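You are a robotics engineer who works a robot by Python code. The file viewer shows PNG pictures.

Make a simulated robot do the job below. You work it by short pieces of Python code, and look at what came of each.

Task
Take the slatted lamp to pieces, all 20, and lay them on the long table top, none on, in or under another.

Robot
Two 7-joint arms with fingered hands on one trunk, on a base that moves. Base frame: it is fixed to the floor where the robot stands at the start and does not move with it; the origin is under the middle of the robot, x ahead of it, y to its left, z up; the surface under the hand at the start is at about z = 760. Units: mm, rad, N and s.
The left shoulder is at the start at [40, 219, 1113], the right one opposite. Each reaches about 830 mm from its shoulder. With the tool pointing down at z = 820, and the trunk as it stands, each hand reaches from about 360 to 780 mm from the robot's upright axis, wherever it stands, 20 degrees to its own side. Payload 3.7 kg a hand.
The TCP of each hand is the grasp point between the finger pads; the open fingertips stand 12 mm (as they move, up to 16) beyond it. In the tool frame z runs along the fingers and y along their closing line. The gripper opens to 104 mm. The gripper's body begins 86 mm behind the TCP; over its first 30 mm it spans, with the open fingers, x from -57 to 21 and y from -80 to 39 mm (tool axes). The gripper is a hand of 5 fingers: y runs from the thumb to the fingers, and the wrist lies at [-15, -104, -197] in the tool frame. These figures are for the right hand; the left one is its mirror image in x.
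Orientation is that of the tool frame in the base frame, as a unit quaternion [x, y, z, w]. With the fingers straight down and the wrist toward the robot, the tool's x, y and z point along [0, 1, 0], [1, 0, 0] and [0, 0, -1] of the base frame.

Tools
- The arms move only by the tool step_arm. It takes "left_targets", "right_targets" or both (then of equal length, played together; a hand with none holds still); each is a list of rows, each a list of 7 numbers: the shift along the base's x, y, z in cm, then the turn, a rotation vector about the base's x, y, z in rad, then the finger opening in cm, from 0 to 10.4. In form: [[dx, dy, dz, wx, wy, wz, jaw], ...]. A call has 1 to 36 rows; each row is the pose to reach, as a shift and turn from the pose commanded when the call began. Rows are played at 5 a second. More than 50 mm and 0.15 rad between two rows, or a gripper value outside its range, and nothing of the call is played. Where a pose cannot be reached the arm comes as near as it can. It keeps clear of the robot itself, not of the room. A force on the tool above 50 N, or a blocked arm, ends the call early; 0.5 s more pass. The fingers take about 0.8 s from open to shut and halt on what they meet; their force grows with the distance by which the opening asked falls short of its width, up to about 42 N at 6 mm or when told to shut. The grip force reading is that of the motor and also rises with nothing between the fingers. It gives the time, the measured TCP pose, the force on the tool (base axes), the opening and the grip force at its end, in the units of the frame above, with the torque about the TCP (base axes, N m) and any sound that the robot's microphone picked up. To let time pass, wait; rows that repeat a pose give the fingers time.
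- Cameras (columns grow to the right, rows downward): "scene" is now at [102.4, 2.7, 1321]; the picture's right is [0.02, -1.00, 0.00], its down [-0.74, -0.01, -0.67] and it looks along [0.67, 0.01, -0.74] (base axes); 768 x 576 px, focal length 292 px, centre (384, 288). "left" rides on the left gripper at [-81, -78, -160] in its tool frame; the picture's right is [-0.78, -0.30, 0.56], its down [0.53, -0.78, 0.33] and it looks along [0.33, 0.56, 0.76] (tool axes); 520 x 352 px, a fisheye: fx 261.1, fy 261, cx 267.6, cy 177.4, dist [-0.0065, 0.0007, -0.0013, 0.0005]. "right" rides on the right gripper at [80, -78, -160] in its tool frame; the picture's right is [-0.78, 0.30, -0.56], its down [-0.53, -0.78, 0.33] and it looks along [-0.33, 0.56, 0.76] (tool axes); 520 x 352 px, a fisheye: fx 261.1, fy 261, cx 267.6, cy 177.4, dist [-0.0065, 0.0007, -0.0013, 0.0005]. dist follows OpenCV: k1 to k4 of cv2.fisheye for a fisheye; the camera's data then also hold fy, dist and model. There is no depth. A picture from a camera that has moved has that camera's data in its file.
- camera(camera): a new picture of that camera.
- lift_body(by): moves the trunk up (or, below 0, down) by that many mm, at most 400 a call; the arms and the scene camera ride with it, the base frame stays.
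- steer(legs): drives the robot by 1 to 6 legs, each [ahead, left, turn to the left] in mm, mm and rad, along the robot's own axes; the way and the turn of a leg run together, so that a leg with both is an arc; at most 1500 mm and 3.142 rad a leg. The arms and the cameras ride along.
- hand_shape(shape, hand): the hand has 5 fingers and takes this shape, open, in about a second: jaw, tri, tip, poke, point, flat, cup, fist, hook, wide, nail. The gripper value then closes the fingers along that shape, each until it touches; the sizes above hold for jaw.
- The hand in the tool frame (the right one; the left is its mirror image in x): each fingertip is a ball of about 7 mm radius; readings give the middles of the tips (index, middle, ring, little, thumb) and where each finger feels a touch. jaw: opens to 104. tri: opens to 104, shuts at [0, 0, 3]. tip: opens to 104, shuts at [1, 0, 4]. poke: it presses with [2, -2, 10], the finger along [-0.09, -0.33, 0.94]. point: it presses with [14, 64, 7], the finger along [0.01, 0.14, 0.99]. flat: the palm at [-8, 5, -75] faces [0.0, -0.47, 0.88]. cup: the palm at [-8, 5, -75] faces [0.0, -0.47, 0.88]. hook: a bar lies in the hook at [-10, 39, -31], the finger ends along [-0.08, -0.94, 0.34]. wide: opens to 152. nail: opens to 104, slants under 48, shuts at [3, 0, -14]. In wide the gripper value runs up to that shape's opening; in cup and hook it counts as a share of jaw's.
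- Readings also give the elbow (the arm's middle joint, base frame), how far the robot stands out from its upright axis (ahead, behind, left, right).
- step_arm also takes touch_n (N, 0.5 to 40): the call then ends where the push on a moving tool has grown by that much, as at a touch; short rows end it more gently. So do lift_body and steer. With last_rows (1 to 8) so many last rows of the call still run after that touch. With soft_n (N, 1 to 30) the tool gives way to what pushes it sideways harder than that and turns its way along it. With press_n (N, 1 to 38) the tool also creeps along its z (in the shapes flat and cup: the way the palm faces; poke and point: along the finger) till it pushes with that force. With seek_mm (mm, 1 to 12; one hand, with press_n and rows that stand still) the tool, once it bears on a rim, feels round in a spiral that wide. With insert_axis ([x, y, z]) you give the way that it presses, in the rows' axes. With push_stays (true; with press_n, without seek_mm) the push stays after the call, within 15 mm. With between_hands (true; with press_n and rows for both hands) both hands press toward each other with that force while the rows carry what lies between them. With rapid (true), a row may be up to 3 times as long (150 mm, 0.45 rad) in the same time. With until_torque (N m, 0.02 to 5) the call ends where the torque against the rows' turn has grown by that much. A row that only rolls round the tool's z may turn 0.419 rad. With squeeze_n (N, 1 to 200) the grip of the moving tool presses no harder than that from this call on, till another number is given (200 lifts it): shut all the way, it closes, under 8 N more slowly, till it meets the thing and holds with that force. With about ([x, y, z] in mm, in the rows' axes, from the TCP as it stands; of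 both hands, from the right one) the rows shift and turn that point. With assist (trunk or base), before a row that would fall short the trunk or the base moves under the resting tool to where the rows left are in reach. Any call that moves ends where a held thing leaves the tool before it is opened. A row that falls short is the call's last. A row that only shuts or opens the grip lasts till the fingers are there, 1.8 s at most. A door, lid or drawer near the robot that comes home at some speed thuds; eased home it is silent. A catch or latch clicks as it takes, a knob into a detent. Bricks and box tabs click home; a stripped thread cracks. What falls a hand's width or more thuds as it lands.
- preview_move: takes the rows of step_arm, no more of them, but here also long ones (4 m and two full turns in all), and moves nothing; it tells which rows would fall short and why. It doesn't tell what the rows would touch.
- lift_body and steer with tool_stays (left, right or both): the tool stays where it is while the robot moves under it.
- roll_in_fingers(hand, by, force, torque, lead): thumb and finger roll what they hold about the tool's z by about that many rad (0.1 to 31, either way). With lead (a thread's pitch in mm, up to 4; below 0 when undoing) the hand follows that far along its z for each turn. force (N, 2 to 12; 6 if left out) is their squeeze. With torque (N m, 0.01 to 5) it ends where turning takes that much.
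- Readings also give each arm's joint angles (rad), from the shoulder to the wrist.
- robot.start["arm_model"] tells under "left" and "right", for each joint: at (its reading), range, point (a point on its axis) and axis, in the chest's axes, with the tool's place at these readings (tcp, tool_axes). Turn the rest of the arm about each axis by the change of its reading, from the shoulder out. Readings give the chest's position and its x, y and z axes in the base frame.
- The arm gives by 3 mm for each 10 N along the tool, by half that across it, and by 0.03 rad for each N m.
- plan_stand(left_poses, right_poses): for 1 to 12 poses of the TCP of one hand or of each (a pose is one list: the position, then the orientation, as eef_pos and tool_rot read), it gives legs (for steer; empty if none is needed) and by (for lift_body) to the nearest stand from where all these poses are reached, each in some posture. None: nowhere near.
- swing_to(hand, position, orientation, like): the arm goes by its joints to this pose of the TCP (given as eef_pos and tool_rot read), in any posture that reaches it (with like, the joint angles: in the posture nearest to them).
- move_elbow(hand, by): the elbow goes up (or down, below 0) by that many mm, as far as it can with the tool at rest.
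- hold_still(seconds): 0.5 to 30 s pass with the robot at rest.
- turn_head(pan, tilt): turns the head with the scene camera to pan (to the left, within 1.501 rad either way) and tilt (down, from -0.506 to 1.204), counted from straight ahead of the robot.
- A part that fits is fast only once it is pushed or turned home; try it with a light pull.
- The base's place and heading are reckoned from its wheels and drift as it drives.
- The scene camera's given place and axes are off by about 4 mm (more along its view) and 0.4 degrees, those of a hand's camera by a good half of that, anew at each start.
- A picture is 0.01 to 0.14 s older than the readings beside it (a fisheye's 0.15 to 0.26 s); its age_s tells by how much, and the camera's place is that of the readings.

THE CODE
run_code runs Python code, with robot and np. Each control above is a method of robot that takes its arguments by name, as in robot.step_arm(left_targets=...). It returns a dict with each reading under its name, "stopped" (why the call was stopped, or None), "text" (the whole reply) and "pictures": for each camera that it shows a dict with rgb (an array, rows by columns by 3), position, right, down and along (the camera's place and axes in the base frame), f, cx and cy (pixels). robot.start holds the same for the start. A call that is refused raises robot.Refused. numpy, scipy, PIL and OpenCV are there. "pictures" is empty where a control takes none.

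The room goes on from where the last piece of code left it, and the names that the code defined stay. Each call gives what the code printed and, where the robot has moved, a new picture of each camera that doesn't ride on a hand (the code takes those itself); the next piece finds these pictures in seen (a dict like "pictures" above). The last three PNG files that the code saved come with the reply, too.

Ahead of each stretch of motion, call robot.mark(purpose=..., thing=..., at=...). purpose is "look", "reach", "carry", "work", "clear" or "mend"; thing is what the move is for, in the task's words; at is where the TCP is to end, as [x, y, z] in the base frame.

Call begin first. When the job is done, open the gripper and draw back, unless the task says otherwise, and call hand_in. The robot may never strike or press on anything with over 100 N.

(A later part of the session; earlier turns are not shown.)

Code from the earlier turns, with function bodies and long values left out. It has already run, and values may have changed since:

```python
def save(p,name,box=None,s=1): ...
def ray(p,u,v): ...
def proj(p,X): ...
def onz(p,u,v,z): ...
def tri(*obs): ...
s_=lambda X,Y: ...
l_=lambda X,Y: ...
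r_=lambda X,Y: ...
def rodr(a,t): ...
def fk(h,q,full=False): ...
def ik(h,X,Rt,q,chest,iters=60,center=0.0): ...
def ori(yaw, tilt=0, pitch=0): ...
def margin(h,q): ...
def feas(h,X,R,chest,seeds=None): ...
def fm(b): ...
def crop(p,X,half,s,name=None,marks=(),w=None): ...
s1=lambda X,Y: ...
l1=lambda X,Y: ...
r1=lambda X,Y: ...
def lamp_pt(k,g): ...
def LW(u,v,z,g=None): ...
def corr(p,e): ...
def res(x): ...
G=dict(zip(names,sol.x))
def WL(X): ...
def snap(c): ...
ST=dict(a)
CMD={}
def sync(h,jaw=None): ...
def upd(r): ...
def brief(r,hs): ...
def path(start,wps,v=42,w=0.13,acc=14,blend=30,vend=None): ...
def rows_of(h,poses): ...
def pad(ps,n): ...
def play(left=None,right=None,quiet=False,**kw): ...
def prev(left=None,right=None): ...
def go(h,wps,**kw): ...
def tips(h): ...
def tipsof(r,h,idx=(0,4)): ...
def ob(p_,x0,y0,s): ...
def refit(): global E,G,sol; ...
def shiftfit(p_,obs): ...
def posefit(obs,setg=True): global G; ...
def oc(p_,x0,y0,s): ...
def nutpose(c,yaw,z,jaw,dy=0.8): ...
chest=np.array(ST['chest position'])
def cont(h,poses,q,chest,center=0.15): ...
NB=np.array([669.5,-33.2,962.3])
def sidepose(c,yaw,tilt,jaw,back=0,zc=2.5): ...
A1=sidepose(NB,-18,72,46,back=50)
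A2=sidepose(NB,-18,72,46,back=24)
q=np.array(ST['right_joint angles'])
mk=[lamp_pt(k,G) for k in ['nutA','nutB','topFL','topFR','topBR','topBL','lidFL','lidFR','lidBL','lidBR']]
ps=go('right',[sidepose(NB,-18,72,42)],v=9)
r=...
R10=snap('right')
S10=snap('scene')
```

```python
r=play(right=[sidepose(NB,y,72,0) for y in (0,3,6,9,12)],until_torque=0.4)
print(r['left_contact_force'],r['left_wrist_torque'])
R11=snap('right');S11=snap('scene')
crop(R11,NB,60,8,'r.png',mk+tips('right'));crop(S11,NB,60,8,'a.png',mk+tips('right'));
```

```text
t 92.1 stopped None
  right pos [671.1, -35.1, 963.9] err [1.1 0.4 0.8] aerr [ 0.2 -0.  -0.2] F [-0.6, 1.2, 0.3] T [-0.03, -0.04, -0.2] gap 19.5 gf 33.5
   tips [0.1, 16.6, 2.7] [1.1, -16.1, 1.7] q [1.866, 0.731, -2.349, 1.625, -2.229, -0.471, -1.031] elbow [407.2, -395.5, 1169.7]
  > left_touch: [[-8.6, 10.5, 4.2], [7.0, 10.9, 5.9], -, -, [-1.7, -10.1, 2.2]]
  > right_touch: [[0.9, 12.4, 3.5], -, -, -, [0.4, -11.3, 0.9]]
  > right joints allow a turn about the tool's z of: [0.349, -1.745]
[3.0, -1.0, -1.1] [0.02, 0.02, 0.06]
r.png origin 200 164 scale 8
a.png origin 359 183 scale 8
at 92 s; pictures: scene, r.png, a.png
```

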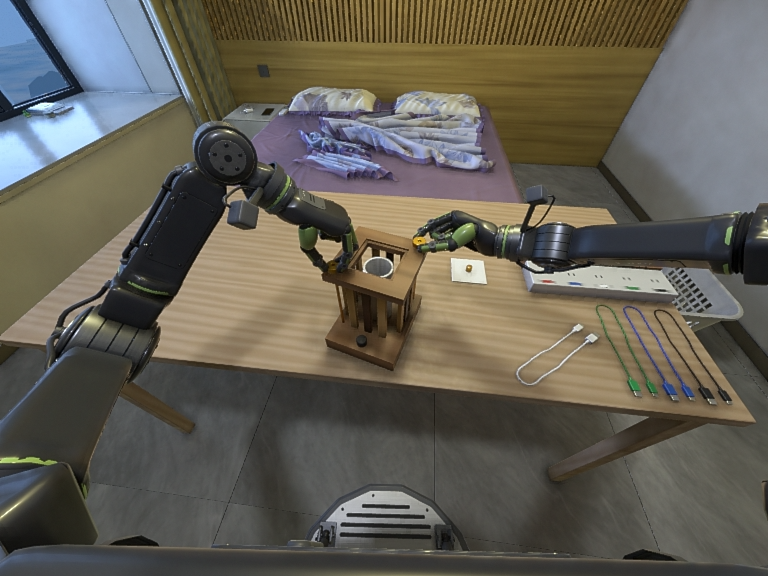

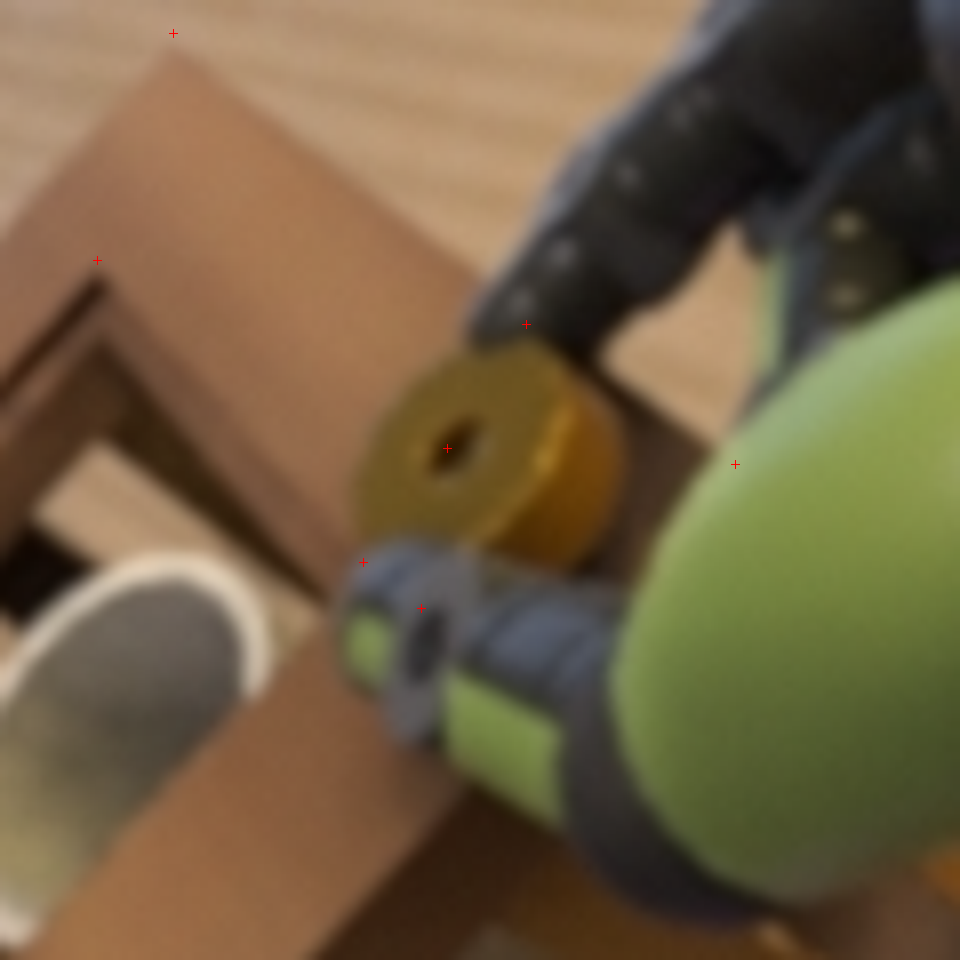

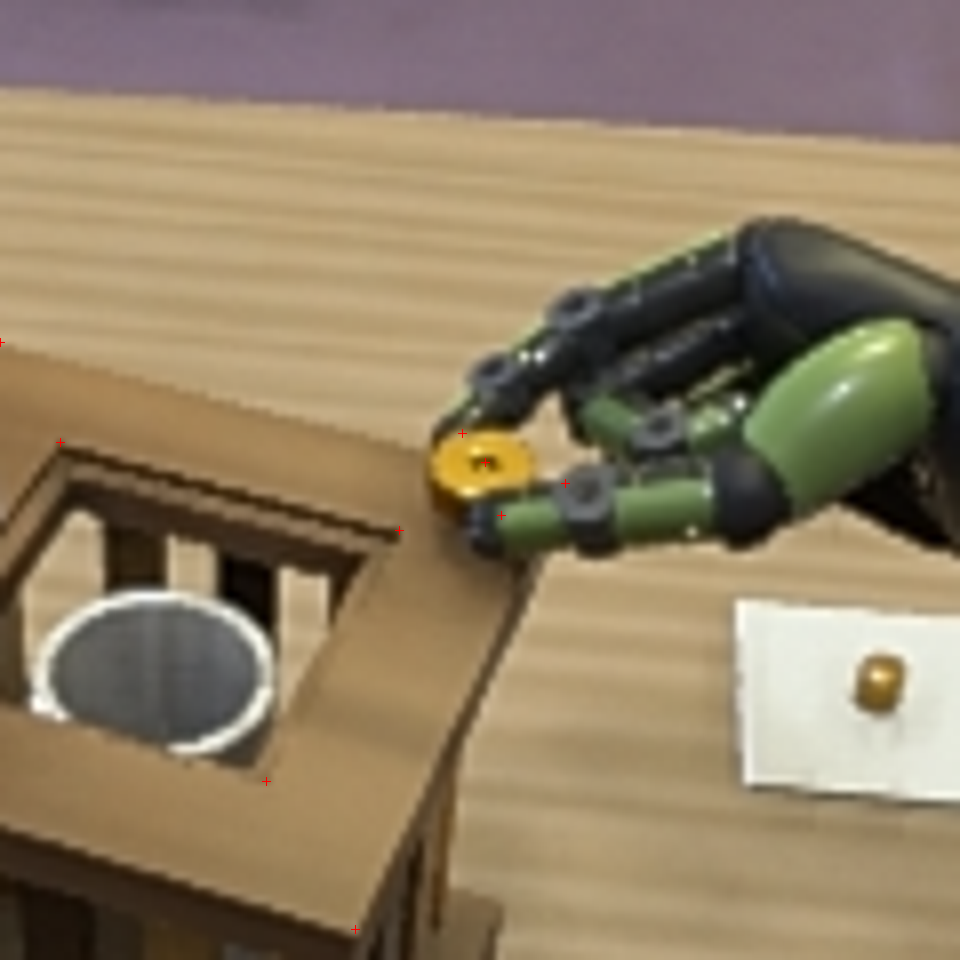

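```python
ps=[sidepose(NB,y,72,0) for y in (16,21,26,31,36,40)]
prev(right=ps)
```

```text
preview 6 rows: every row is in reach
right fingertips at the last pose, as now bent (base frame): [[681.0, -22.0, 963.0], [706.0, -80.0, 974.0], [712.0, -91.0, 960.0], [718.0, -98.0, 951.0], [657.0, -43.0, 964.0]]
at 92 s; pictures: scene
```

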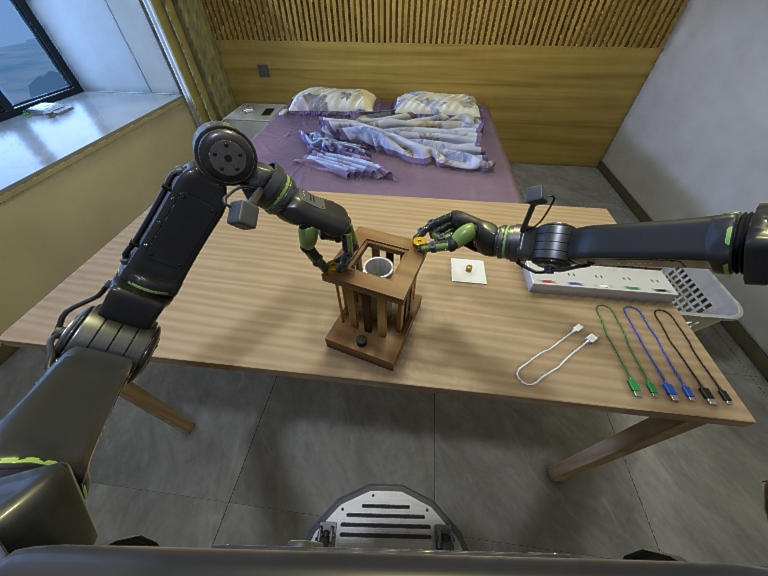

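```python
r=play(right=ps,until_torque=0.4)
print(r['left_contact_force'],r['left_wrist_torque'],r['chest position'])
R11=snap('right');S11=snap('scene')
crop(R11,NB,60,8,'r.png',mk+tips('right'));
```

```text
t 93.7 stopped None
  right pos [669.3, -34.5, 965.2] err [-1.7  0.5  2.1] aerr [ 0.2  0.1 -0.1] F [-0.8, -1.3, 0.2] T [-0.05, 0.03, -0.08] gap 19.4 gf 34.1
   tips [1.6, 16.0, 3.2] [-0.3, -14.6, 2.8] q [1.759, 0.424, -2.456, 1.007, -2.562, -1.197, -0.679] elbow [462.5, -312.0, 1151.2]
  > left_touch: [[-7.8, 10.0, 4.3], [5.7, 11.3, 6.3], -, -, [-2.0, -11.1, 1.9]]
  > right_touch: [[0.7, 12.8, 3.0], -, -, -, [0.5, -10.6, 0.8]]
  > right joints allow a turn about the tool's z of: [0.524, -0.698]
[4.2, -0.5, 0.4] [0.04, 0.01, 0.06] [132.9, 24.5, 1110.1]
r.png origin 200 164 scale 8
at 94 s; pictures: scene, r.png
```

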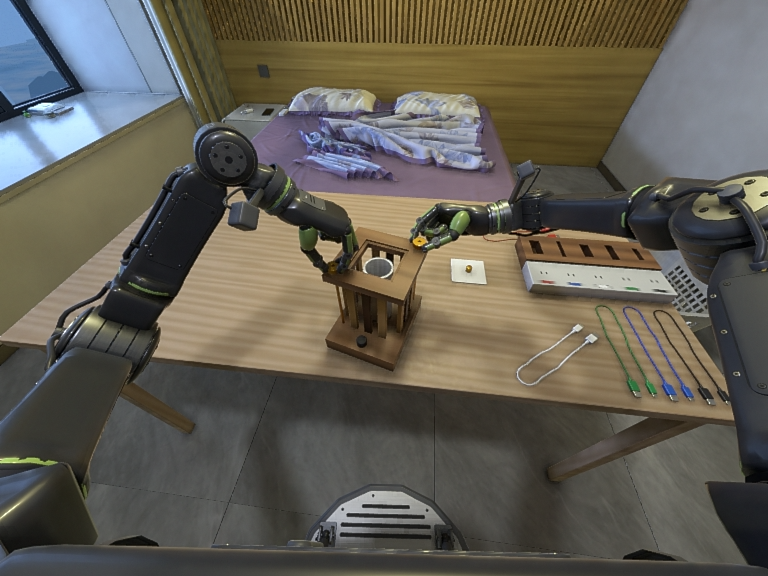

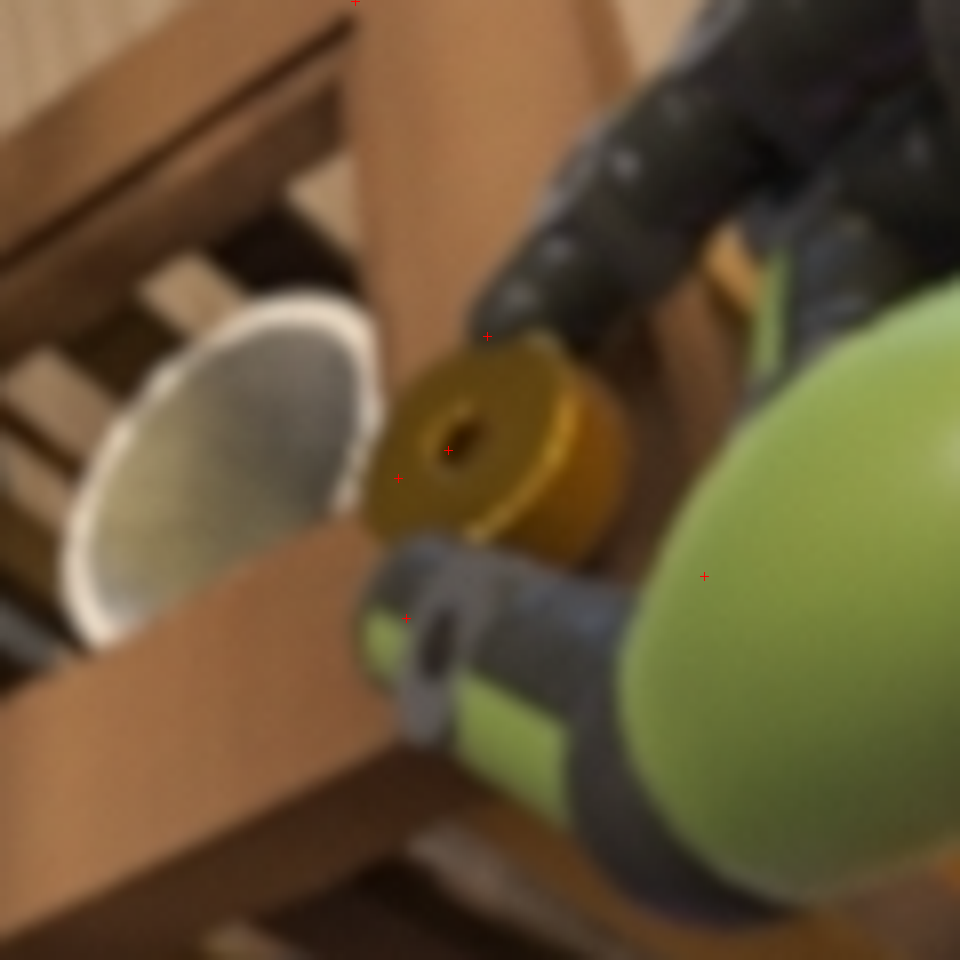

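```python
p0,R_,_=CMD['right']
play(right=[(p0,R_,0)],squeeze_n=15,quiet=True)
NA=np.array([600.6,121.6,962.3])
robot.mark(purpose='reach',thing='brass nut, near left',at=list(NA))
r=upd(robot.hand_shape(shape='tip',hand='left'));sync('left',104)
p0,R_,_=CMD['left']
A1=sidepose(NA,-18,-72,46,back=45);A2=sidepose(NA,-18,-72,46,back=24)
ps=go('left',[(p0+[0,6,24],ori(-62,-12),80),(A1[0]+[0,0,12],A1[1],46),A2])
tail=[sidepose(NA,y,-72,30) for y in (-18,-5,10,25,40,55,66)]
prev(left=ps+tail)
q=np.array(ST['left_joint angles'])
for (q_,e,an,pp) in cont('left',[(p_[0],p_[1]) for p_ in ps[::3]+tail],q,chest,0.05):print(q_.round(2),round(e,1),pp[3].round())
```

```text
preview 22 rows: every row is in reach
left fingertips at the last pose, as now bent (base frame): [[616.0, 136.0, 965.0], [604.0, 134.0, 952.0], [542.0, 138.0, 959.0], [532.0, 142.0, 951.0], [578.0, 66.0, 964.0]]
[ 1.11  0.58 -0.71  1.72  1.51 -1.59 -0.31] 0.0 [ 420.  408. 1006.]
[ 1.15  0.65 -0.73  1.68  1.62 -1.52 -0.06] 0.0 [ 413.  425. 1019.]
[ 1.02  0.73 -0.65  1.63  1.76 -1.38  0.08] 0.0 [386. 446. 997.]
[ 0.84  0.78 -0.53  1.64  1.88 -1.23  0.24] 0.0 [354. 460. 969.]
[ 0.63  0.8  -0.39  1.69  1.94 -1.06  0.43] 0.0 [317. 466. 939.]
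[ 0.54  0.74 -0.41  1.78  1.83 -0.96  0.5 ] 0.0 [308. 451. 914.]
[ 0.43  0.83 -0.42  1.98  1.56 -0.7   0.83] 0.0 [277. 473. 919.]
[ 0.3   0.82 -0.38  2.19  0.93 -0.66  1.42] 0.0 [253. 470. 904.]
[ 0.17  0.57 -0.29  2.34  0.42 -0.92  1.66] 0.0 [235. 410. 848.]
[ 0.11  0.3  -0.34  2.43 -0.04 -1.14  1.74] 0.0 [222. 332. 811.]
[ 0.08  0.07 -0.47  2.42 -0.5  -1.26  1.79] 0.0 [211. 256. 796.]
[ 0.07 -0.07 -0.57  2.35 -0.83 -1.33  1.87] 0.0 [208. 211. 797.]
at 96 s; pictures: scene
```

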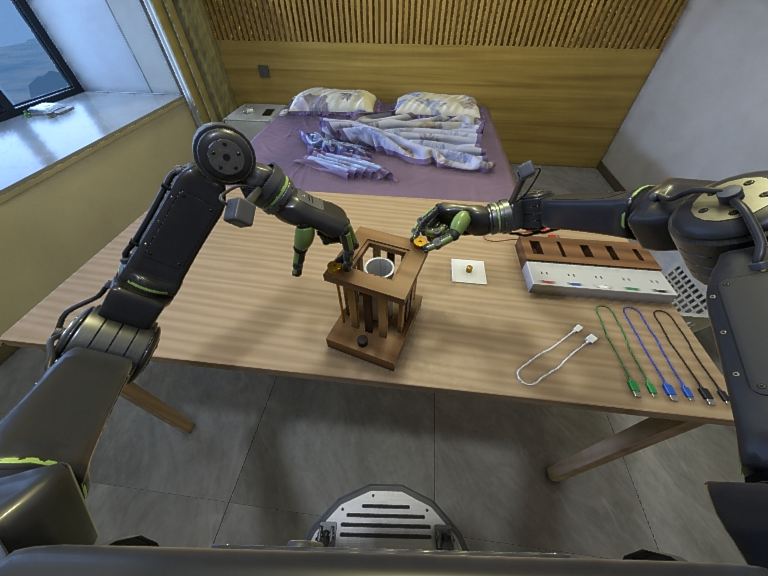

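```python
print(r['text'])
L12=snap('left');S12=snap('scene')
crop(L12,NA,100,5,'l.png',mk);crop(S12,(630,54,920),70,7,'a.png',mk);
```

```text
t: 95.3
left_eef_pos: [598.3, 125.7, 966.7]
left_tool_rot: [0.992, 0.126, -0.012, -0.001]
left_contact_force: [-5.3, 6.9, 0.4]
left_wrist_torque: [-0.34, 0.84, -0.27]
left_finger_gap: 54.4
left_finger_force: 0.0
left_shape: tip
left_fingertips: [[-5.2, 19.0, 5.8], [12.1, 13.1, 0.6], [25.2, -7.1, -56.8], [35.8, -8.2, -66.4], [-0.6, -56.4, 1.9]]
left_touch: [[-7.8, 21.0, 13.1], [8.7, 14.7, 8.3], -, -, -]
left_joint angles: [1.052, 0.52, -0.609, 1.747, 1.429, -1.679, -0.346]
left_elbow: [419.8, 392.9, 988.7]
right_eef_pos: [671.5, -34.1, 963.8]
right_tool_rot: [0.344, 0.732, 0.25, -0.532]
right_contact_force: [1.0, -2.9, 0.0]
right_wrist_torque: [-0.03, 0.03, -0.01]
right_finger_gap: 21.8
right_finger_force: 17.3
right_shape: tip
right_fingertips: [[1.6, 16.0, 3.2], [-7.4, -2.9, -58.2], [-24.6, -5.3, -65.9], [-36.9, -4.3, -71.3], [0.4, -16.9, 1.8]]
right_touch: [[2.0, 11.9, 3.4], -, -, -, [-0.1, -11.3, 1.8]]
right_joint angles: [1.758, 0.424, -2.456, 1.004, -2.562, -1.197, -0.679]
right_elbow: [462.5, -312.0, 1151.2]
trunk travel left (down, up): [-349.0, 123.0]
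robot x, y, heading: [127.2, 24.5, -0.005]
stands out: [635.0, 374.0, 445.0, 412.0]
chest position: [131.5, 26.0, 1110.8]
chest axes: [[1.0, -0.0013, -0.0028], [0.0013, 1.0, -0.0007], [0.0028, 0.0007, 1.0]]
head pan, tilt: [0.016, 0.838]
l.png origin 177 126 scale 5
a.png origin 304 203 scale 7
at 96 s; pictures: l.png, a.png
```

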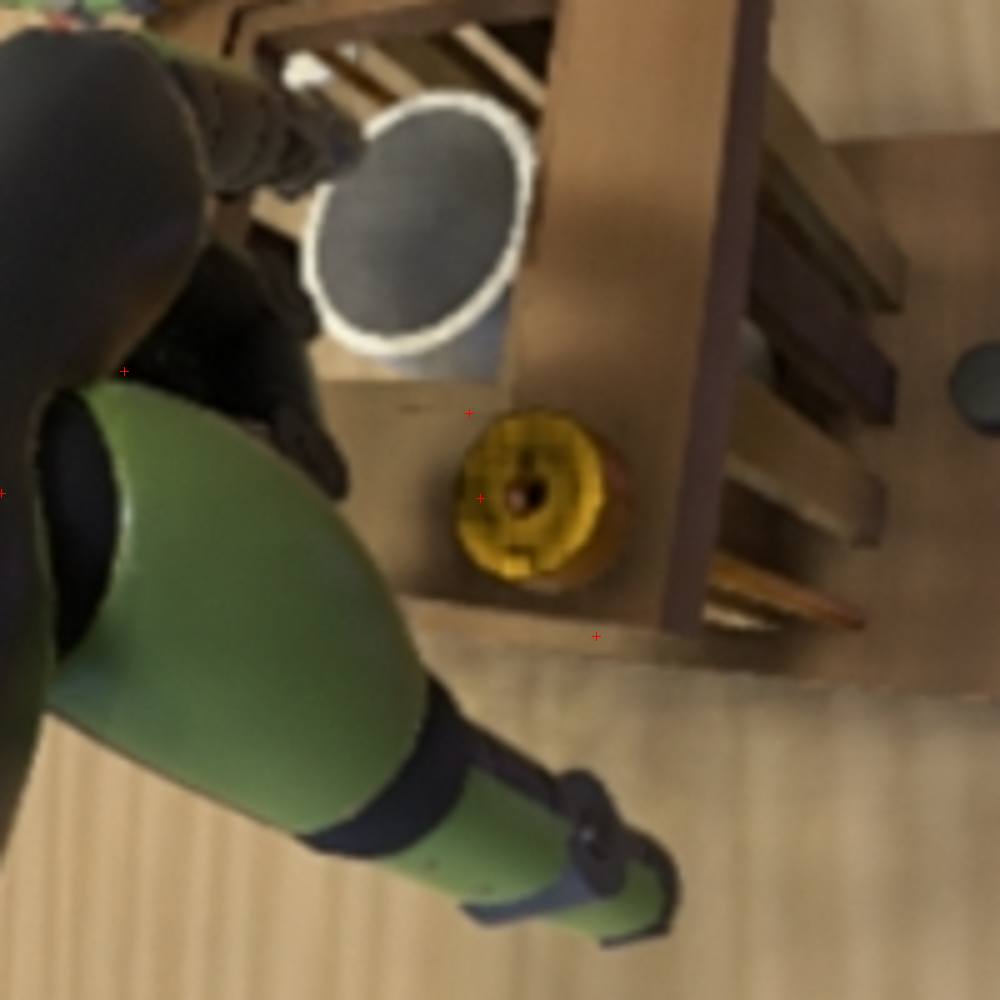

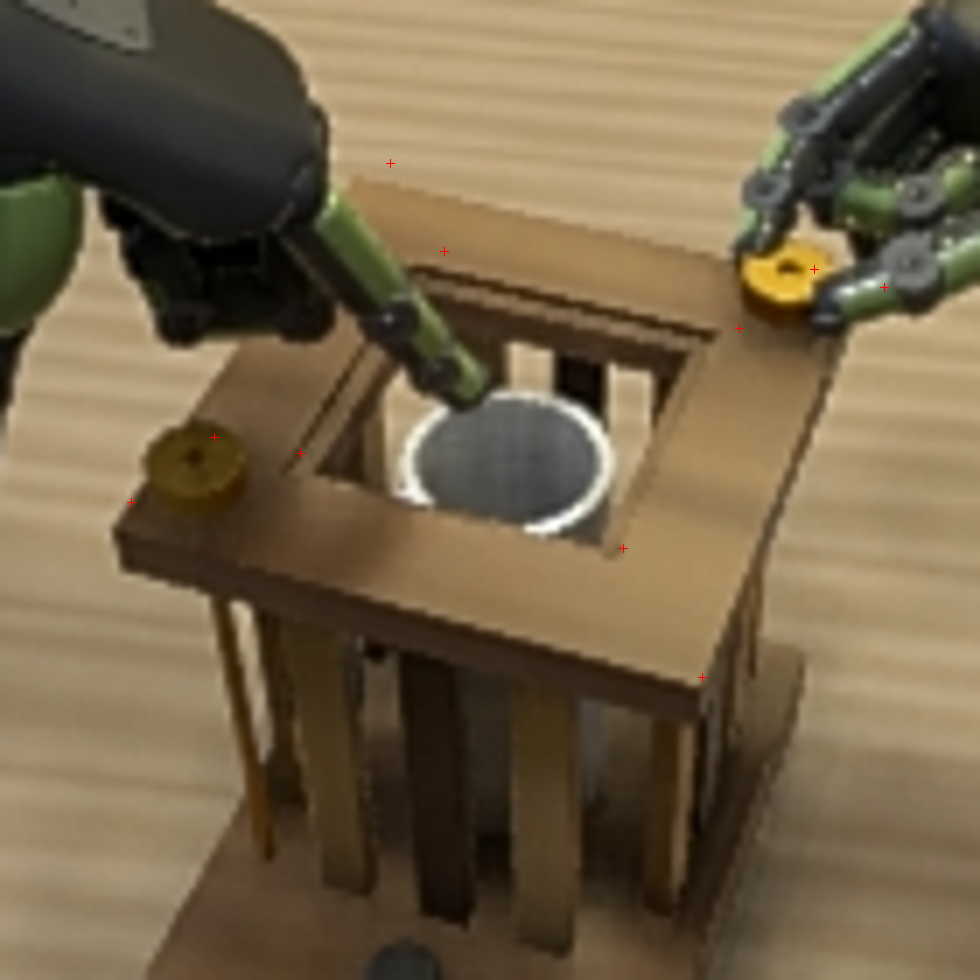

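```python
R12=snap('right')
o=oc(S12,304,203,7);os_=[('topFL',)+o(112,531),('topFR',)+o(700,690),('topBL',)+o(352,176),('nutB',)+o(790,267),('nutA',)+o(195,459),('baseBR',)+o(805,653),('lidBL',)+o(413,266),('lidBR',)+o(717,331),('lidFL',)+o(284,471)]
o=oc(L12,177,126,5);ol_=[('topFL',)+o(661,630),('nutA',)+o(528,495),('rodAb',)+o(858,622)]
for ob_ in (os_,ol_):posefit(ob_,False)
posefit(os_+ol_)
print(lamp_pt('nutB',G),lamp_pt('nutA',G))
mk=[lamp_pt(k,G) for k in ['nutA','nutB','topFL','topFR','topBR','topBL','lidFL','lidFR','lidBL','lidBR']]
crop(R12,NB,70,7,'r.png',mk);
```

```text
pose [630.9  49.8 -18. ] res [ 0.2 -0.3  0.1 -0.8  0.2  0.2 -0.3  0.4  0.1  0.2  0.1  0.4  0.  -0.3
 -0.3  0.1 -0.1  0.3]
pose [635.6  50.5 -14.7] res [-0.3 -0.3 -0.1  0.8  1.  -0.7]
pose [631.2  48.9 -17.6] res [ 0.9 -0.1  1.1 -1.2  0.3  0.2 -0.1  0.1  0.7  0.3  0.3  0.   0.2 -0.3
  0.  -0.1  0.5  0.4 -0.6  1.1  0.7  1.2  1.5 -0.5]
[670.35559889 -26.4245815  968.14423326] [592.14237006 124.17002503 968.14423326]
r.png origin 193 157 scale 7
at 96 s; pictures: r.png
```

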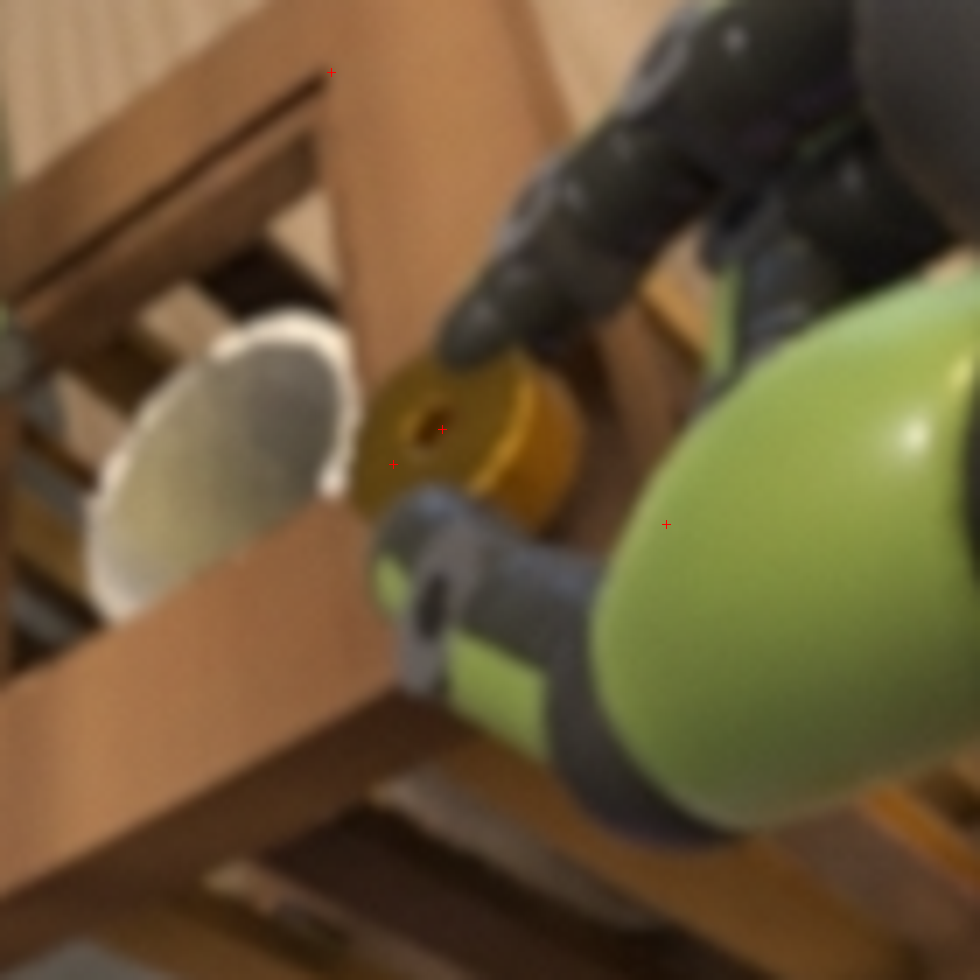

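```python
NA=np.array([591.8,124.4,962.3]);NB=np.array([670.2,-26.2,962.3])
robot.mark(purpose='reach',thing='brass nut, near left',at=list(NA))
CMD['left'][0]=np.array([599.9,124.0,968.3]);CMD['left'][1]=ori(-75)
p0,R_,_=CMD['left']
A1=sidepose(NA,-15,-72,46,back=45);A2=sidepose(NA,-15,-72,46,back=24)
ps=go('left',[(p0+[-2,6,24],ori(-66,-8),90),(A1[0]+[0,0,12],A1[1],46),A2])
p0,R_,_=CMD['right']
pr=[(p0,R_,40)]*2+path((p0,R_,40),[sidepose(NB,38,72,42)],v=4)
r=play(left=ps+[ps[-1]]*2,right=pr)
L13=snap('left');S13=snap('scene');R13=snap('right')
crop(L13,NA,100,5,'l.png',mk);crop(S13,(630,54,920),70,7,'a.png',mk);crop(R13,NB,100,5,'r.png',mk);
```

```text
t 100.8 stopped None
  left pos [598.0, 148.9, 969.2] err [-0.3  0.2 -1.3] aerr [-0.1 -0.3 -0.4] F [-0.1, -0.3, 0.2] T [0.0, 0.01, 0.01] gap 45.2 gf 0.0
   tips [-0.1, 28.4, 4.3] [-0.4, -31.0, 3.0] q [0.417, 0.59, -0.112, 1.824, 1.667, -1.171, 0.567] elbow [293.2, 418.9, 878.3]
  right pos [671.4, -27.1, 963.2] err [-0.3  1.   0.1] aerr [0.1 0.1 0.2] F [-0.2, 0.7, -1.0] T [-0.05, -0.02, 0.01] gap 41.0 gf 0.1
   tips [-0.5, 27.6, 4.5] [-0.2, -28.6, 3.8] q [1.766, 0.428, -2.449, 1.042, -2.548, -1.148, -0.686] elbow [460.7, -314.2, 1152.9]
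  > left_mean force: [0.06, 0.09, -0.14]
  > right_mean force: [-0.04, -0.1, -0.29]
  > left joints allow a turn about the tool's z of: [1.92, -2.793]
  > right joints allow a turn about the tool's z of: [0.698, -0.698]
l.png origin 190 134 scale 5
a.png origin 304 203 scale 7
r.png origin 162 124 scale 5
at 101 s; pictures: scene, l.png, a.png, r.png
```

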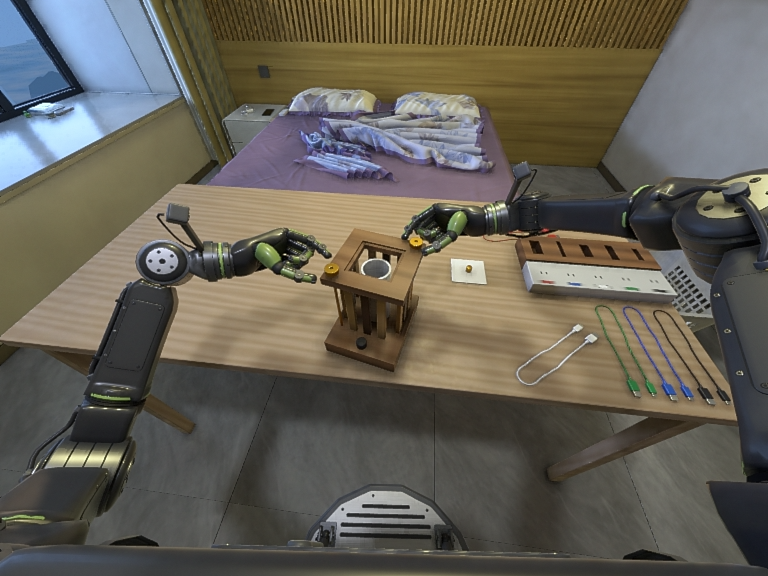

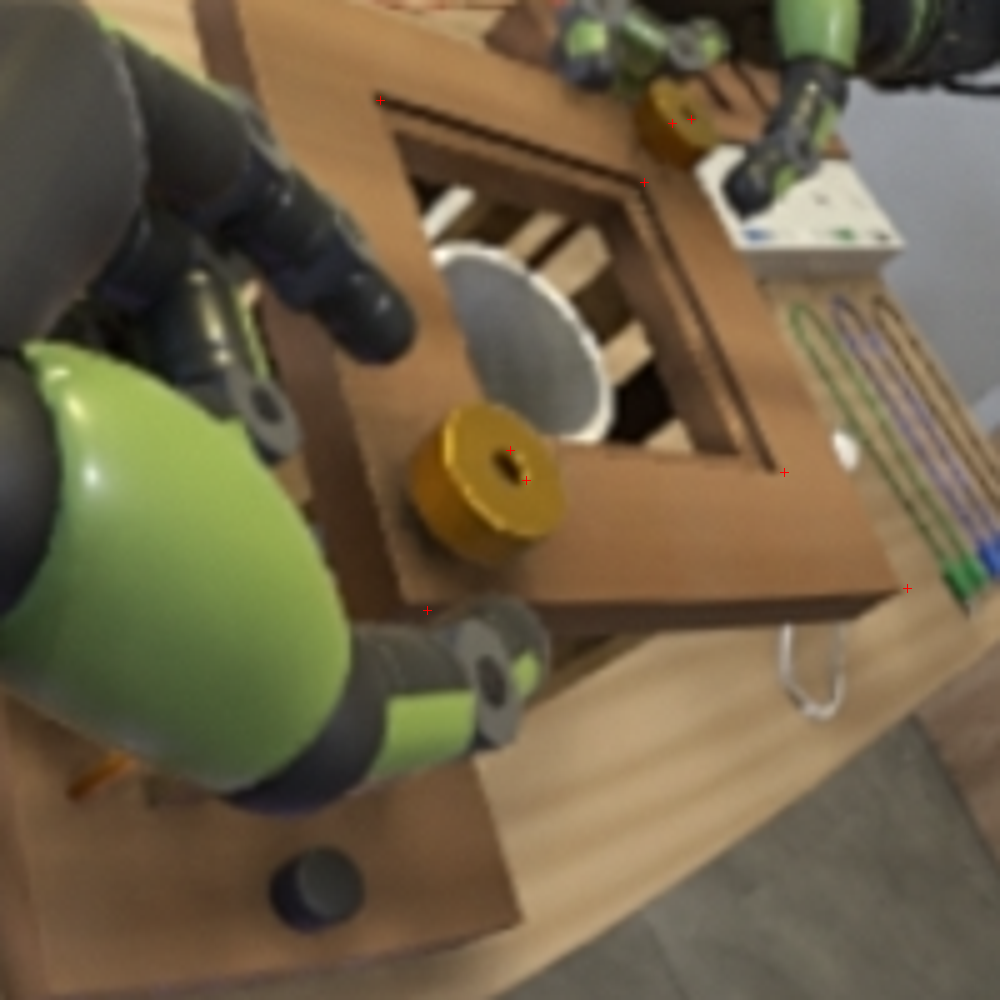

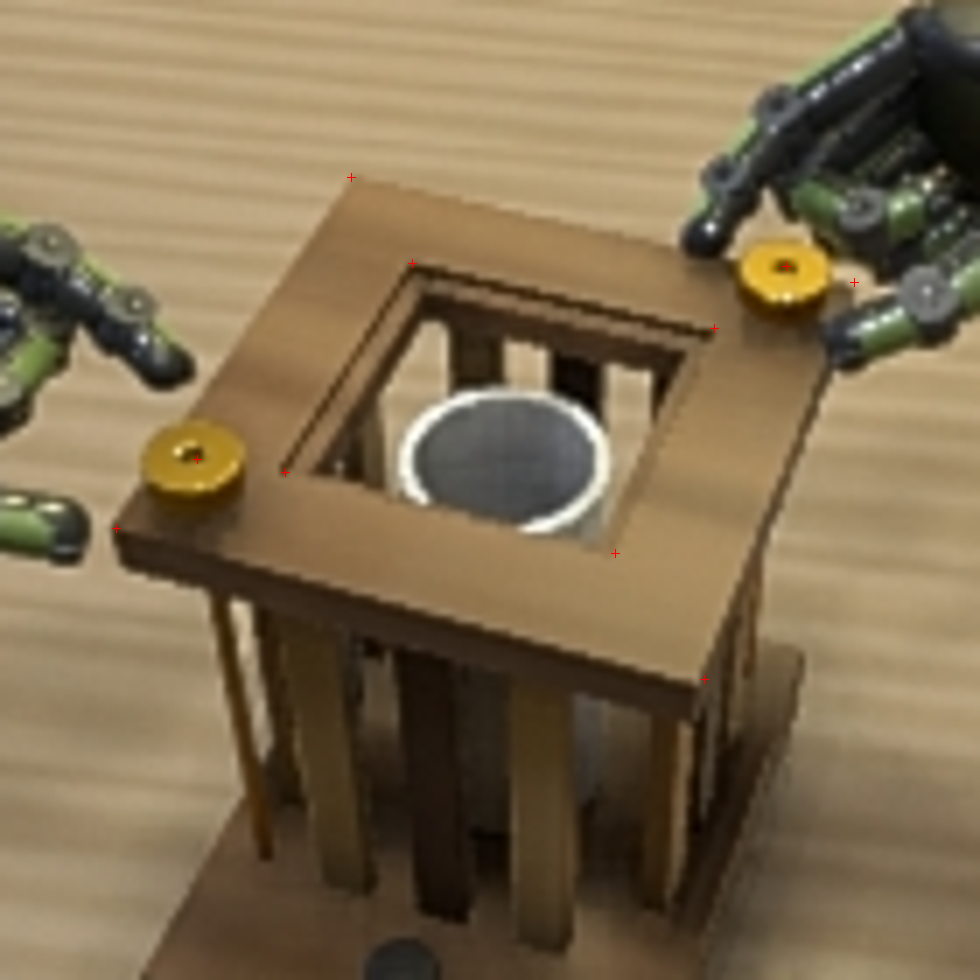

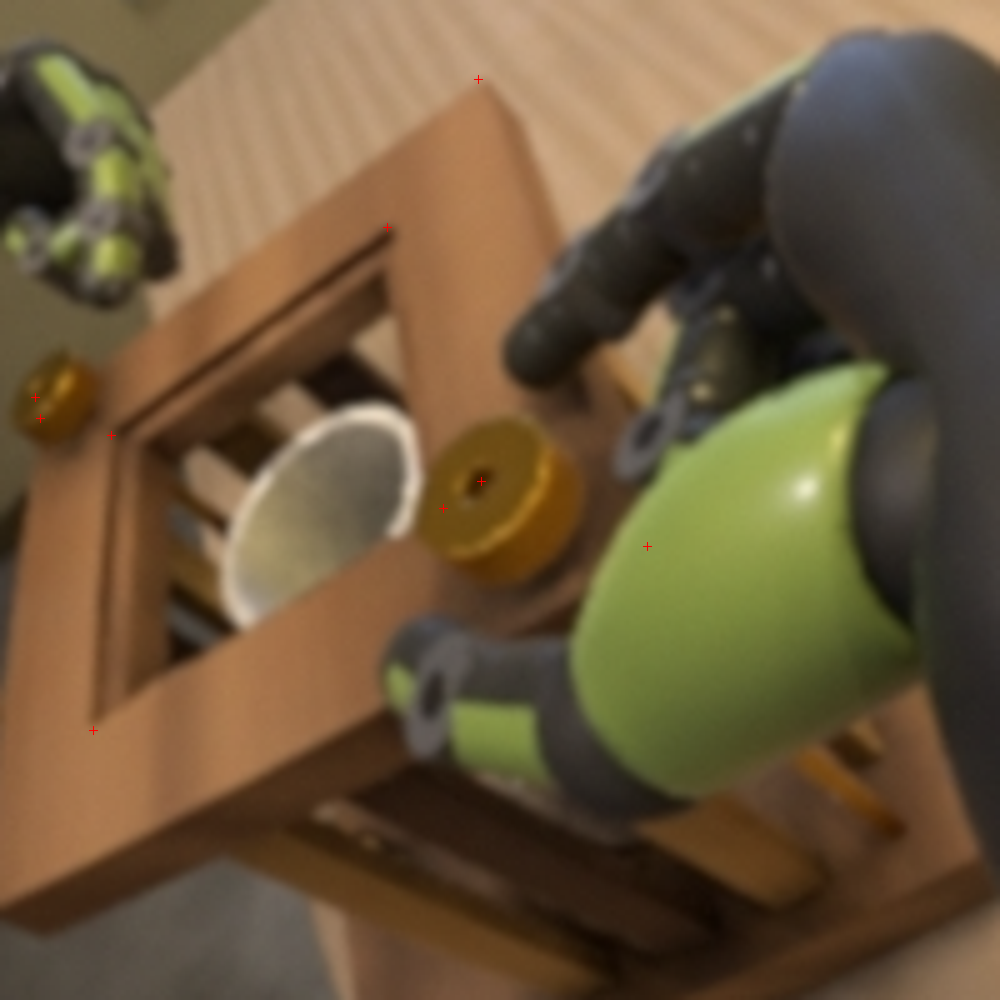

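```python
o=oc(S13,304,203,7);os_=[('topFL',)+o(112,529),('topFR',)+o(697,689),('topBL',)+o(351,175),('nutB',)+o(786,266),('nutA',)+o(192,456),('baseBR',)+o(805,652),('lidBL',)+o(412,265),('lidBR',)+o(715,331),('lidFL',)+o(282,471)]
o=oc(L13,190,134,5);ol_=[('topFL',)+o(403,602),('nutA',)+o(510,467),('topFR',)+o(900,591),('lidBL',)+o(375,94),('lidBR',)+o(643,183),('lidFR',)+o(776,473),('baseFR',)+o(524,920)]
o=oc(R13,162,124,5);or_=[('nutB',)+o(474,484),('topBL',)+o(483,80),('lidBL',)+o(394,228),('lidFL',)+o(116,434),('lidFR',)+o(94,725)]
for ob_ in (os_,ol_,or_):posefit(ob_,False)
posefit(os_+ol_+or_)
print(lamp_pt('nutB',G),lamp_pt('nutA',G))
print(tri(ol_[1][1:],os_[4][1:]),tri(or_[0][1:],os_[3][1:]),onz(*ol_[1][1:],968.1),onz(*or_[0][1:],968.4))
```

```text
pose [630.8  49.6 -18.1] res [ 0.  -0.3  0.1 -1.   0.2  0.3 -0.1  0.5  0.3  0.4 -0.1  0.4 -0.  -0.2
 -0.3  0.  -0.1  0.1]
pose [632.6  50.6 -18.6] res [ 0.8 -0.8 -0.2  0.6  0.3 -0.1 -0.2 -0.  -0.4 -0.4  0.4 -0.1 -0.7  1.2]
pose [631.5  49.4 -18.5] res [ 0.7  0.4 -0.  -0.4 -0.7 -0.5 -0.5 -0.6 -0.4  0.3]
pose [632.   49.9 -18.6] res [-0.2 -1.1 -0.6 -1.4  0.5 -0.2 -0.1  0.3  0.  -0.3 -0.1  0.3  0.1 -0.6
 -0.4 -0.2 -0.3 -0.5  1.8 -0.4  0.7  1.1  0.8  0.2  0.5  0.4  0.1 -0.
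  1.   0.2 -0.3  1.3  0.8 -0.3  0.2 -0.8 -0.5 -1.  -0.3 -1.2 -0.2 -0.4]
[669.78566931 -26.07905585 968.14423326] [594.20569167 125.85419154 968.14423326]
(array([594.9, 125.8, 967.5]), [0.6, 0.6]) (array([669.4, -26.4, 969. ]), [0.2, 0.2]) [595.26587064 125.87633196 968.1       ] [669.1998037  -25.95051373 968.4       ]
at 101 s; pictures: none, as the robot has not moved
```

```python
NA=np.array([594.7,125.8,962.3]);NB=np.array([669.6,-26.1,962.3])
sync('left',46);sync('right',42)
ps=go('left',[sidepose(NA,-15,-72,42)],v=9)
r=play(left=ps,touch_n=4)
if not r['stopped']:
    robot.mark(purpose='work',thing='brass nut, near left',at=list(NA))
    r=play(right=[sidepose(NB,38,72,30,zc=1.5),sidepose(NB,38,72,0,zc=1.5)],left=[sidepose(NA,-15,-72,30),sidepose(NA,-15,-72,0)],squeeze_n=15)
    r=play(left=[sidepose(NA,y,-72,0) for y in (-15,-15,-14,-11,-7,-3,1,4)],until_torque=0.8,squeeze_n=38)
    print(r['right_contact_force'],r['right_wrist_torque'])
L13=snap('left');S13=snap('scene')
mk=[lamp_pt(k,G) for k in ['nutA','nutB','topFL','topFR','topBR','topBL','lidFL','lidFR','lidBL','lidBR']]
crop(L13,NA,100,5,'l.png',mk);crop(S13,(630,54,920),70,7,'a.png',mk);
```

```text
t 102.2 stopped None
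  left pos [597.0, 127.3, 962.9] err [ 1.7 -0.8 -0.2] aerr [-0.   0.   0.1] F [-0.3, -0.4, 0.2] T [-0.02, 0.01, -0.01] gap 41.8 gf 0.1
   tips [0.0, 27.6, 3.7] [0.4, -28.9, 3.3] q [0.408, 0.562, -0.15, 1.855, 1.607, -1.131, 0.602] elbow [291.0, 409.3, 872.4]
  > left joints allow a turn about the tool's z of: [2.094, -2.967]
t 104.3 stopped None
  left pos [597.0, 127.6, 963.4] err [ 1.7 -0.5  0.3] aerr [-0.   0.4  0.2] F [-0.3, -0.3, 0.0] T [0.04, 0.02, 0.01] gap 18.8 gf 14.3
   tips [-0.1, 14.1, 4.4] [-0.1, -19.1, 3.6] q [0.41, 0.565, -0.152, 1.857, 1.607, -1.133, 0.614] elbow [294.9, 412.3, 871.3]
  right pos [670.7, -26.5, 963.4] err [0.2 0.7 0.6] aerr [ 0.  -0.2 -0.3] F [1.5, 1.7, 0.4] T [-0.02, 0.0, -0.04] gap 16.9 gf 15.0
   tips [1.1, 16.4, 3.3] [0.3, -17.1, 2.9] q [1.775, 0.438, -2.447, 1.07, -2.546, -1.124, -0.696] elbow [457.1, -317.1, 1155.5]
  > left_touch: [[0.1, 9.3, 3.9], -, -, -, [-0.7, -13.9, 2.0]]
  > right_touch: [[0.5, 11.7, 3.8], -, -, -, [0.6, -12.1, 2.8]]
  > left joints allow a turn about the tool's z of: [2.094, -2.967]
  > right joints allow a turn about the tool's z of: [0.698, -0.698]
t 106.3 stopped None
  left pos [593.4, 128.1, 964.9] err [-1.1 -0.1  1.8] aerr [0.2 0.4 0. ] F [-6.4, 1.3, 0.8] T [-0.02, 0.01, -0.02] gap 16.8 gf 38.3
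   tips [-0.7, 15.8, 4.0] [0.4, -15.6, 2.1] q [0.229, 0.567, -0.11, 2.142, 1.173, -0.941, 1.016] elbow [248.4, 411.2, 854.4]
  > left_touch: [[-1.3, 11.5, 4.2], -, -, -, [-0.5, -12.6, 2.3]]
  > right_touch: [[0.9, 12.1, 4.1], -, -, -, [-0.4, -12.6, 3.0]]
  > left joints allow a turn about the tool's z of: [3.491, -2.269]
[1.2, -0.5, -0.3] [-0.02, 0.04, -0.02]
l.png origin 175 128 scale 5
a.png origin 304 203 scale 7
at 106 s; pictures: scene, l.png, a.png
```

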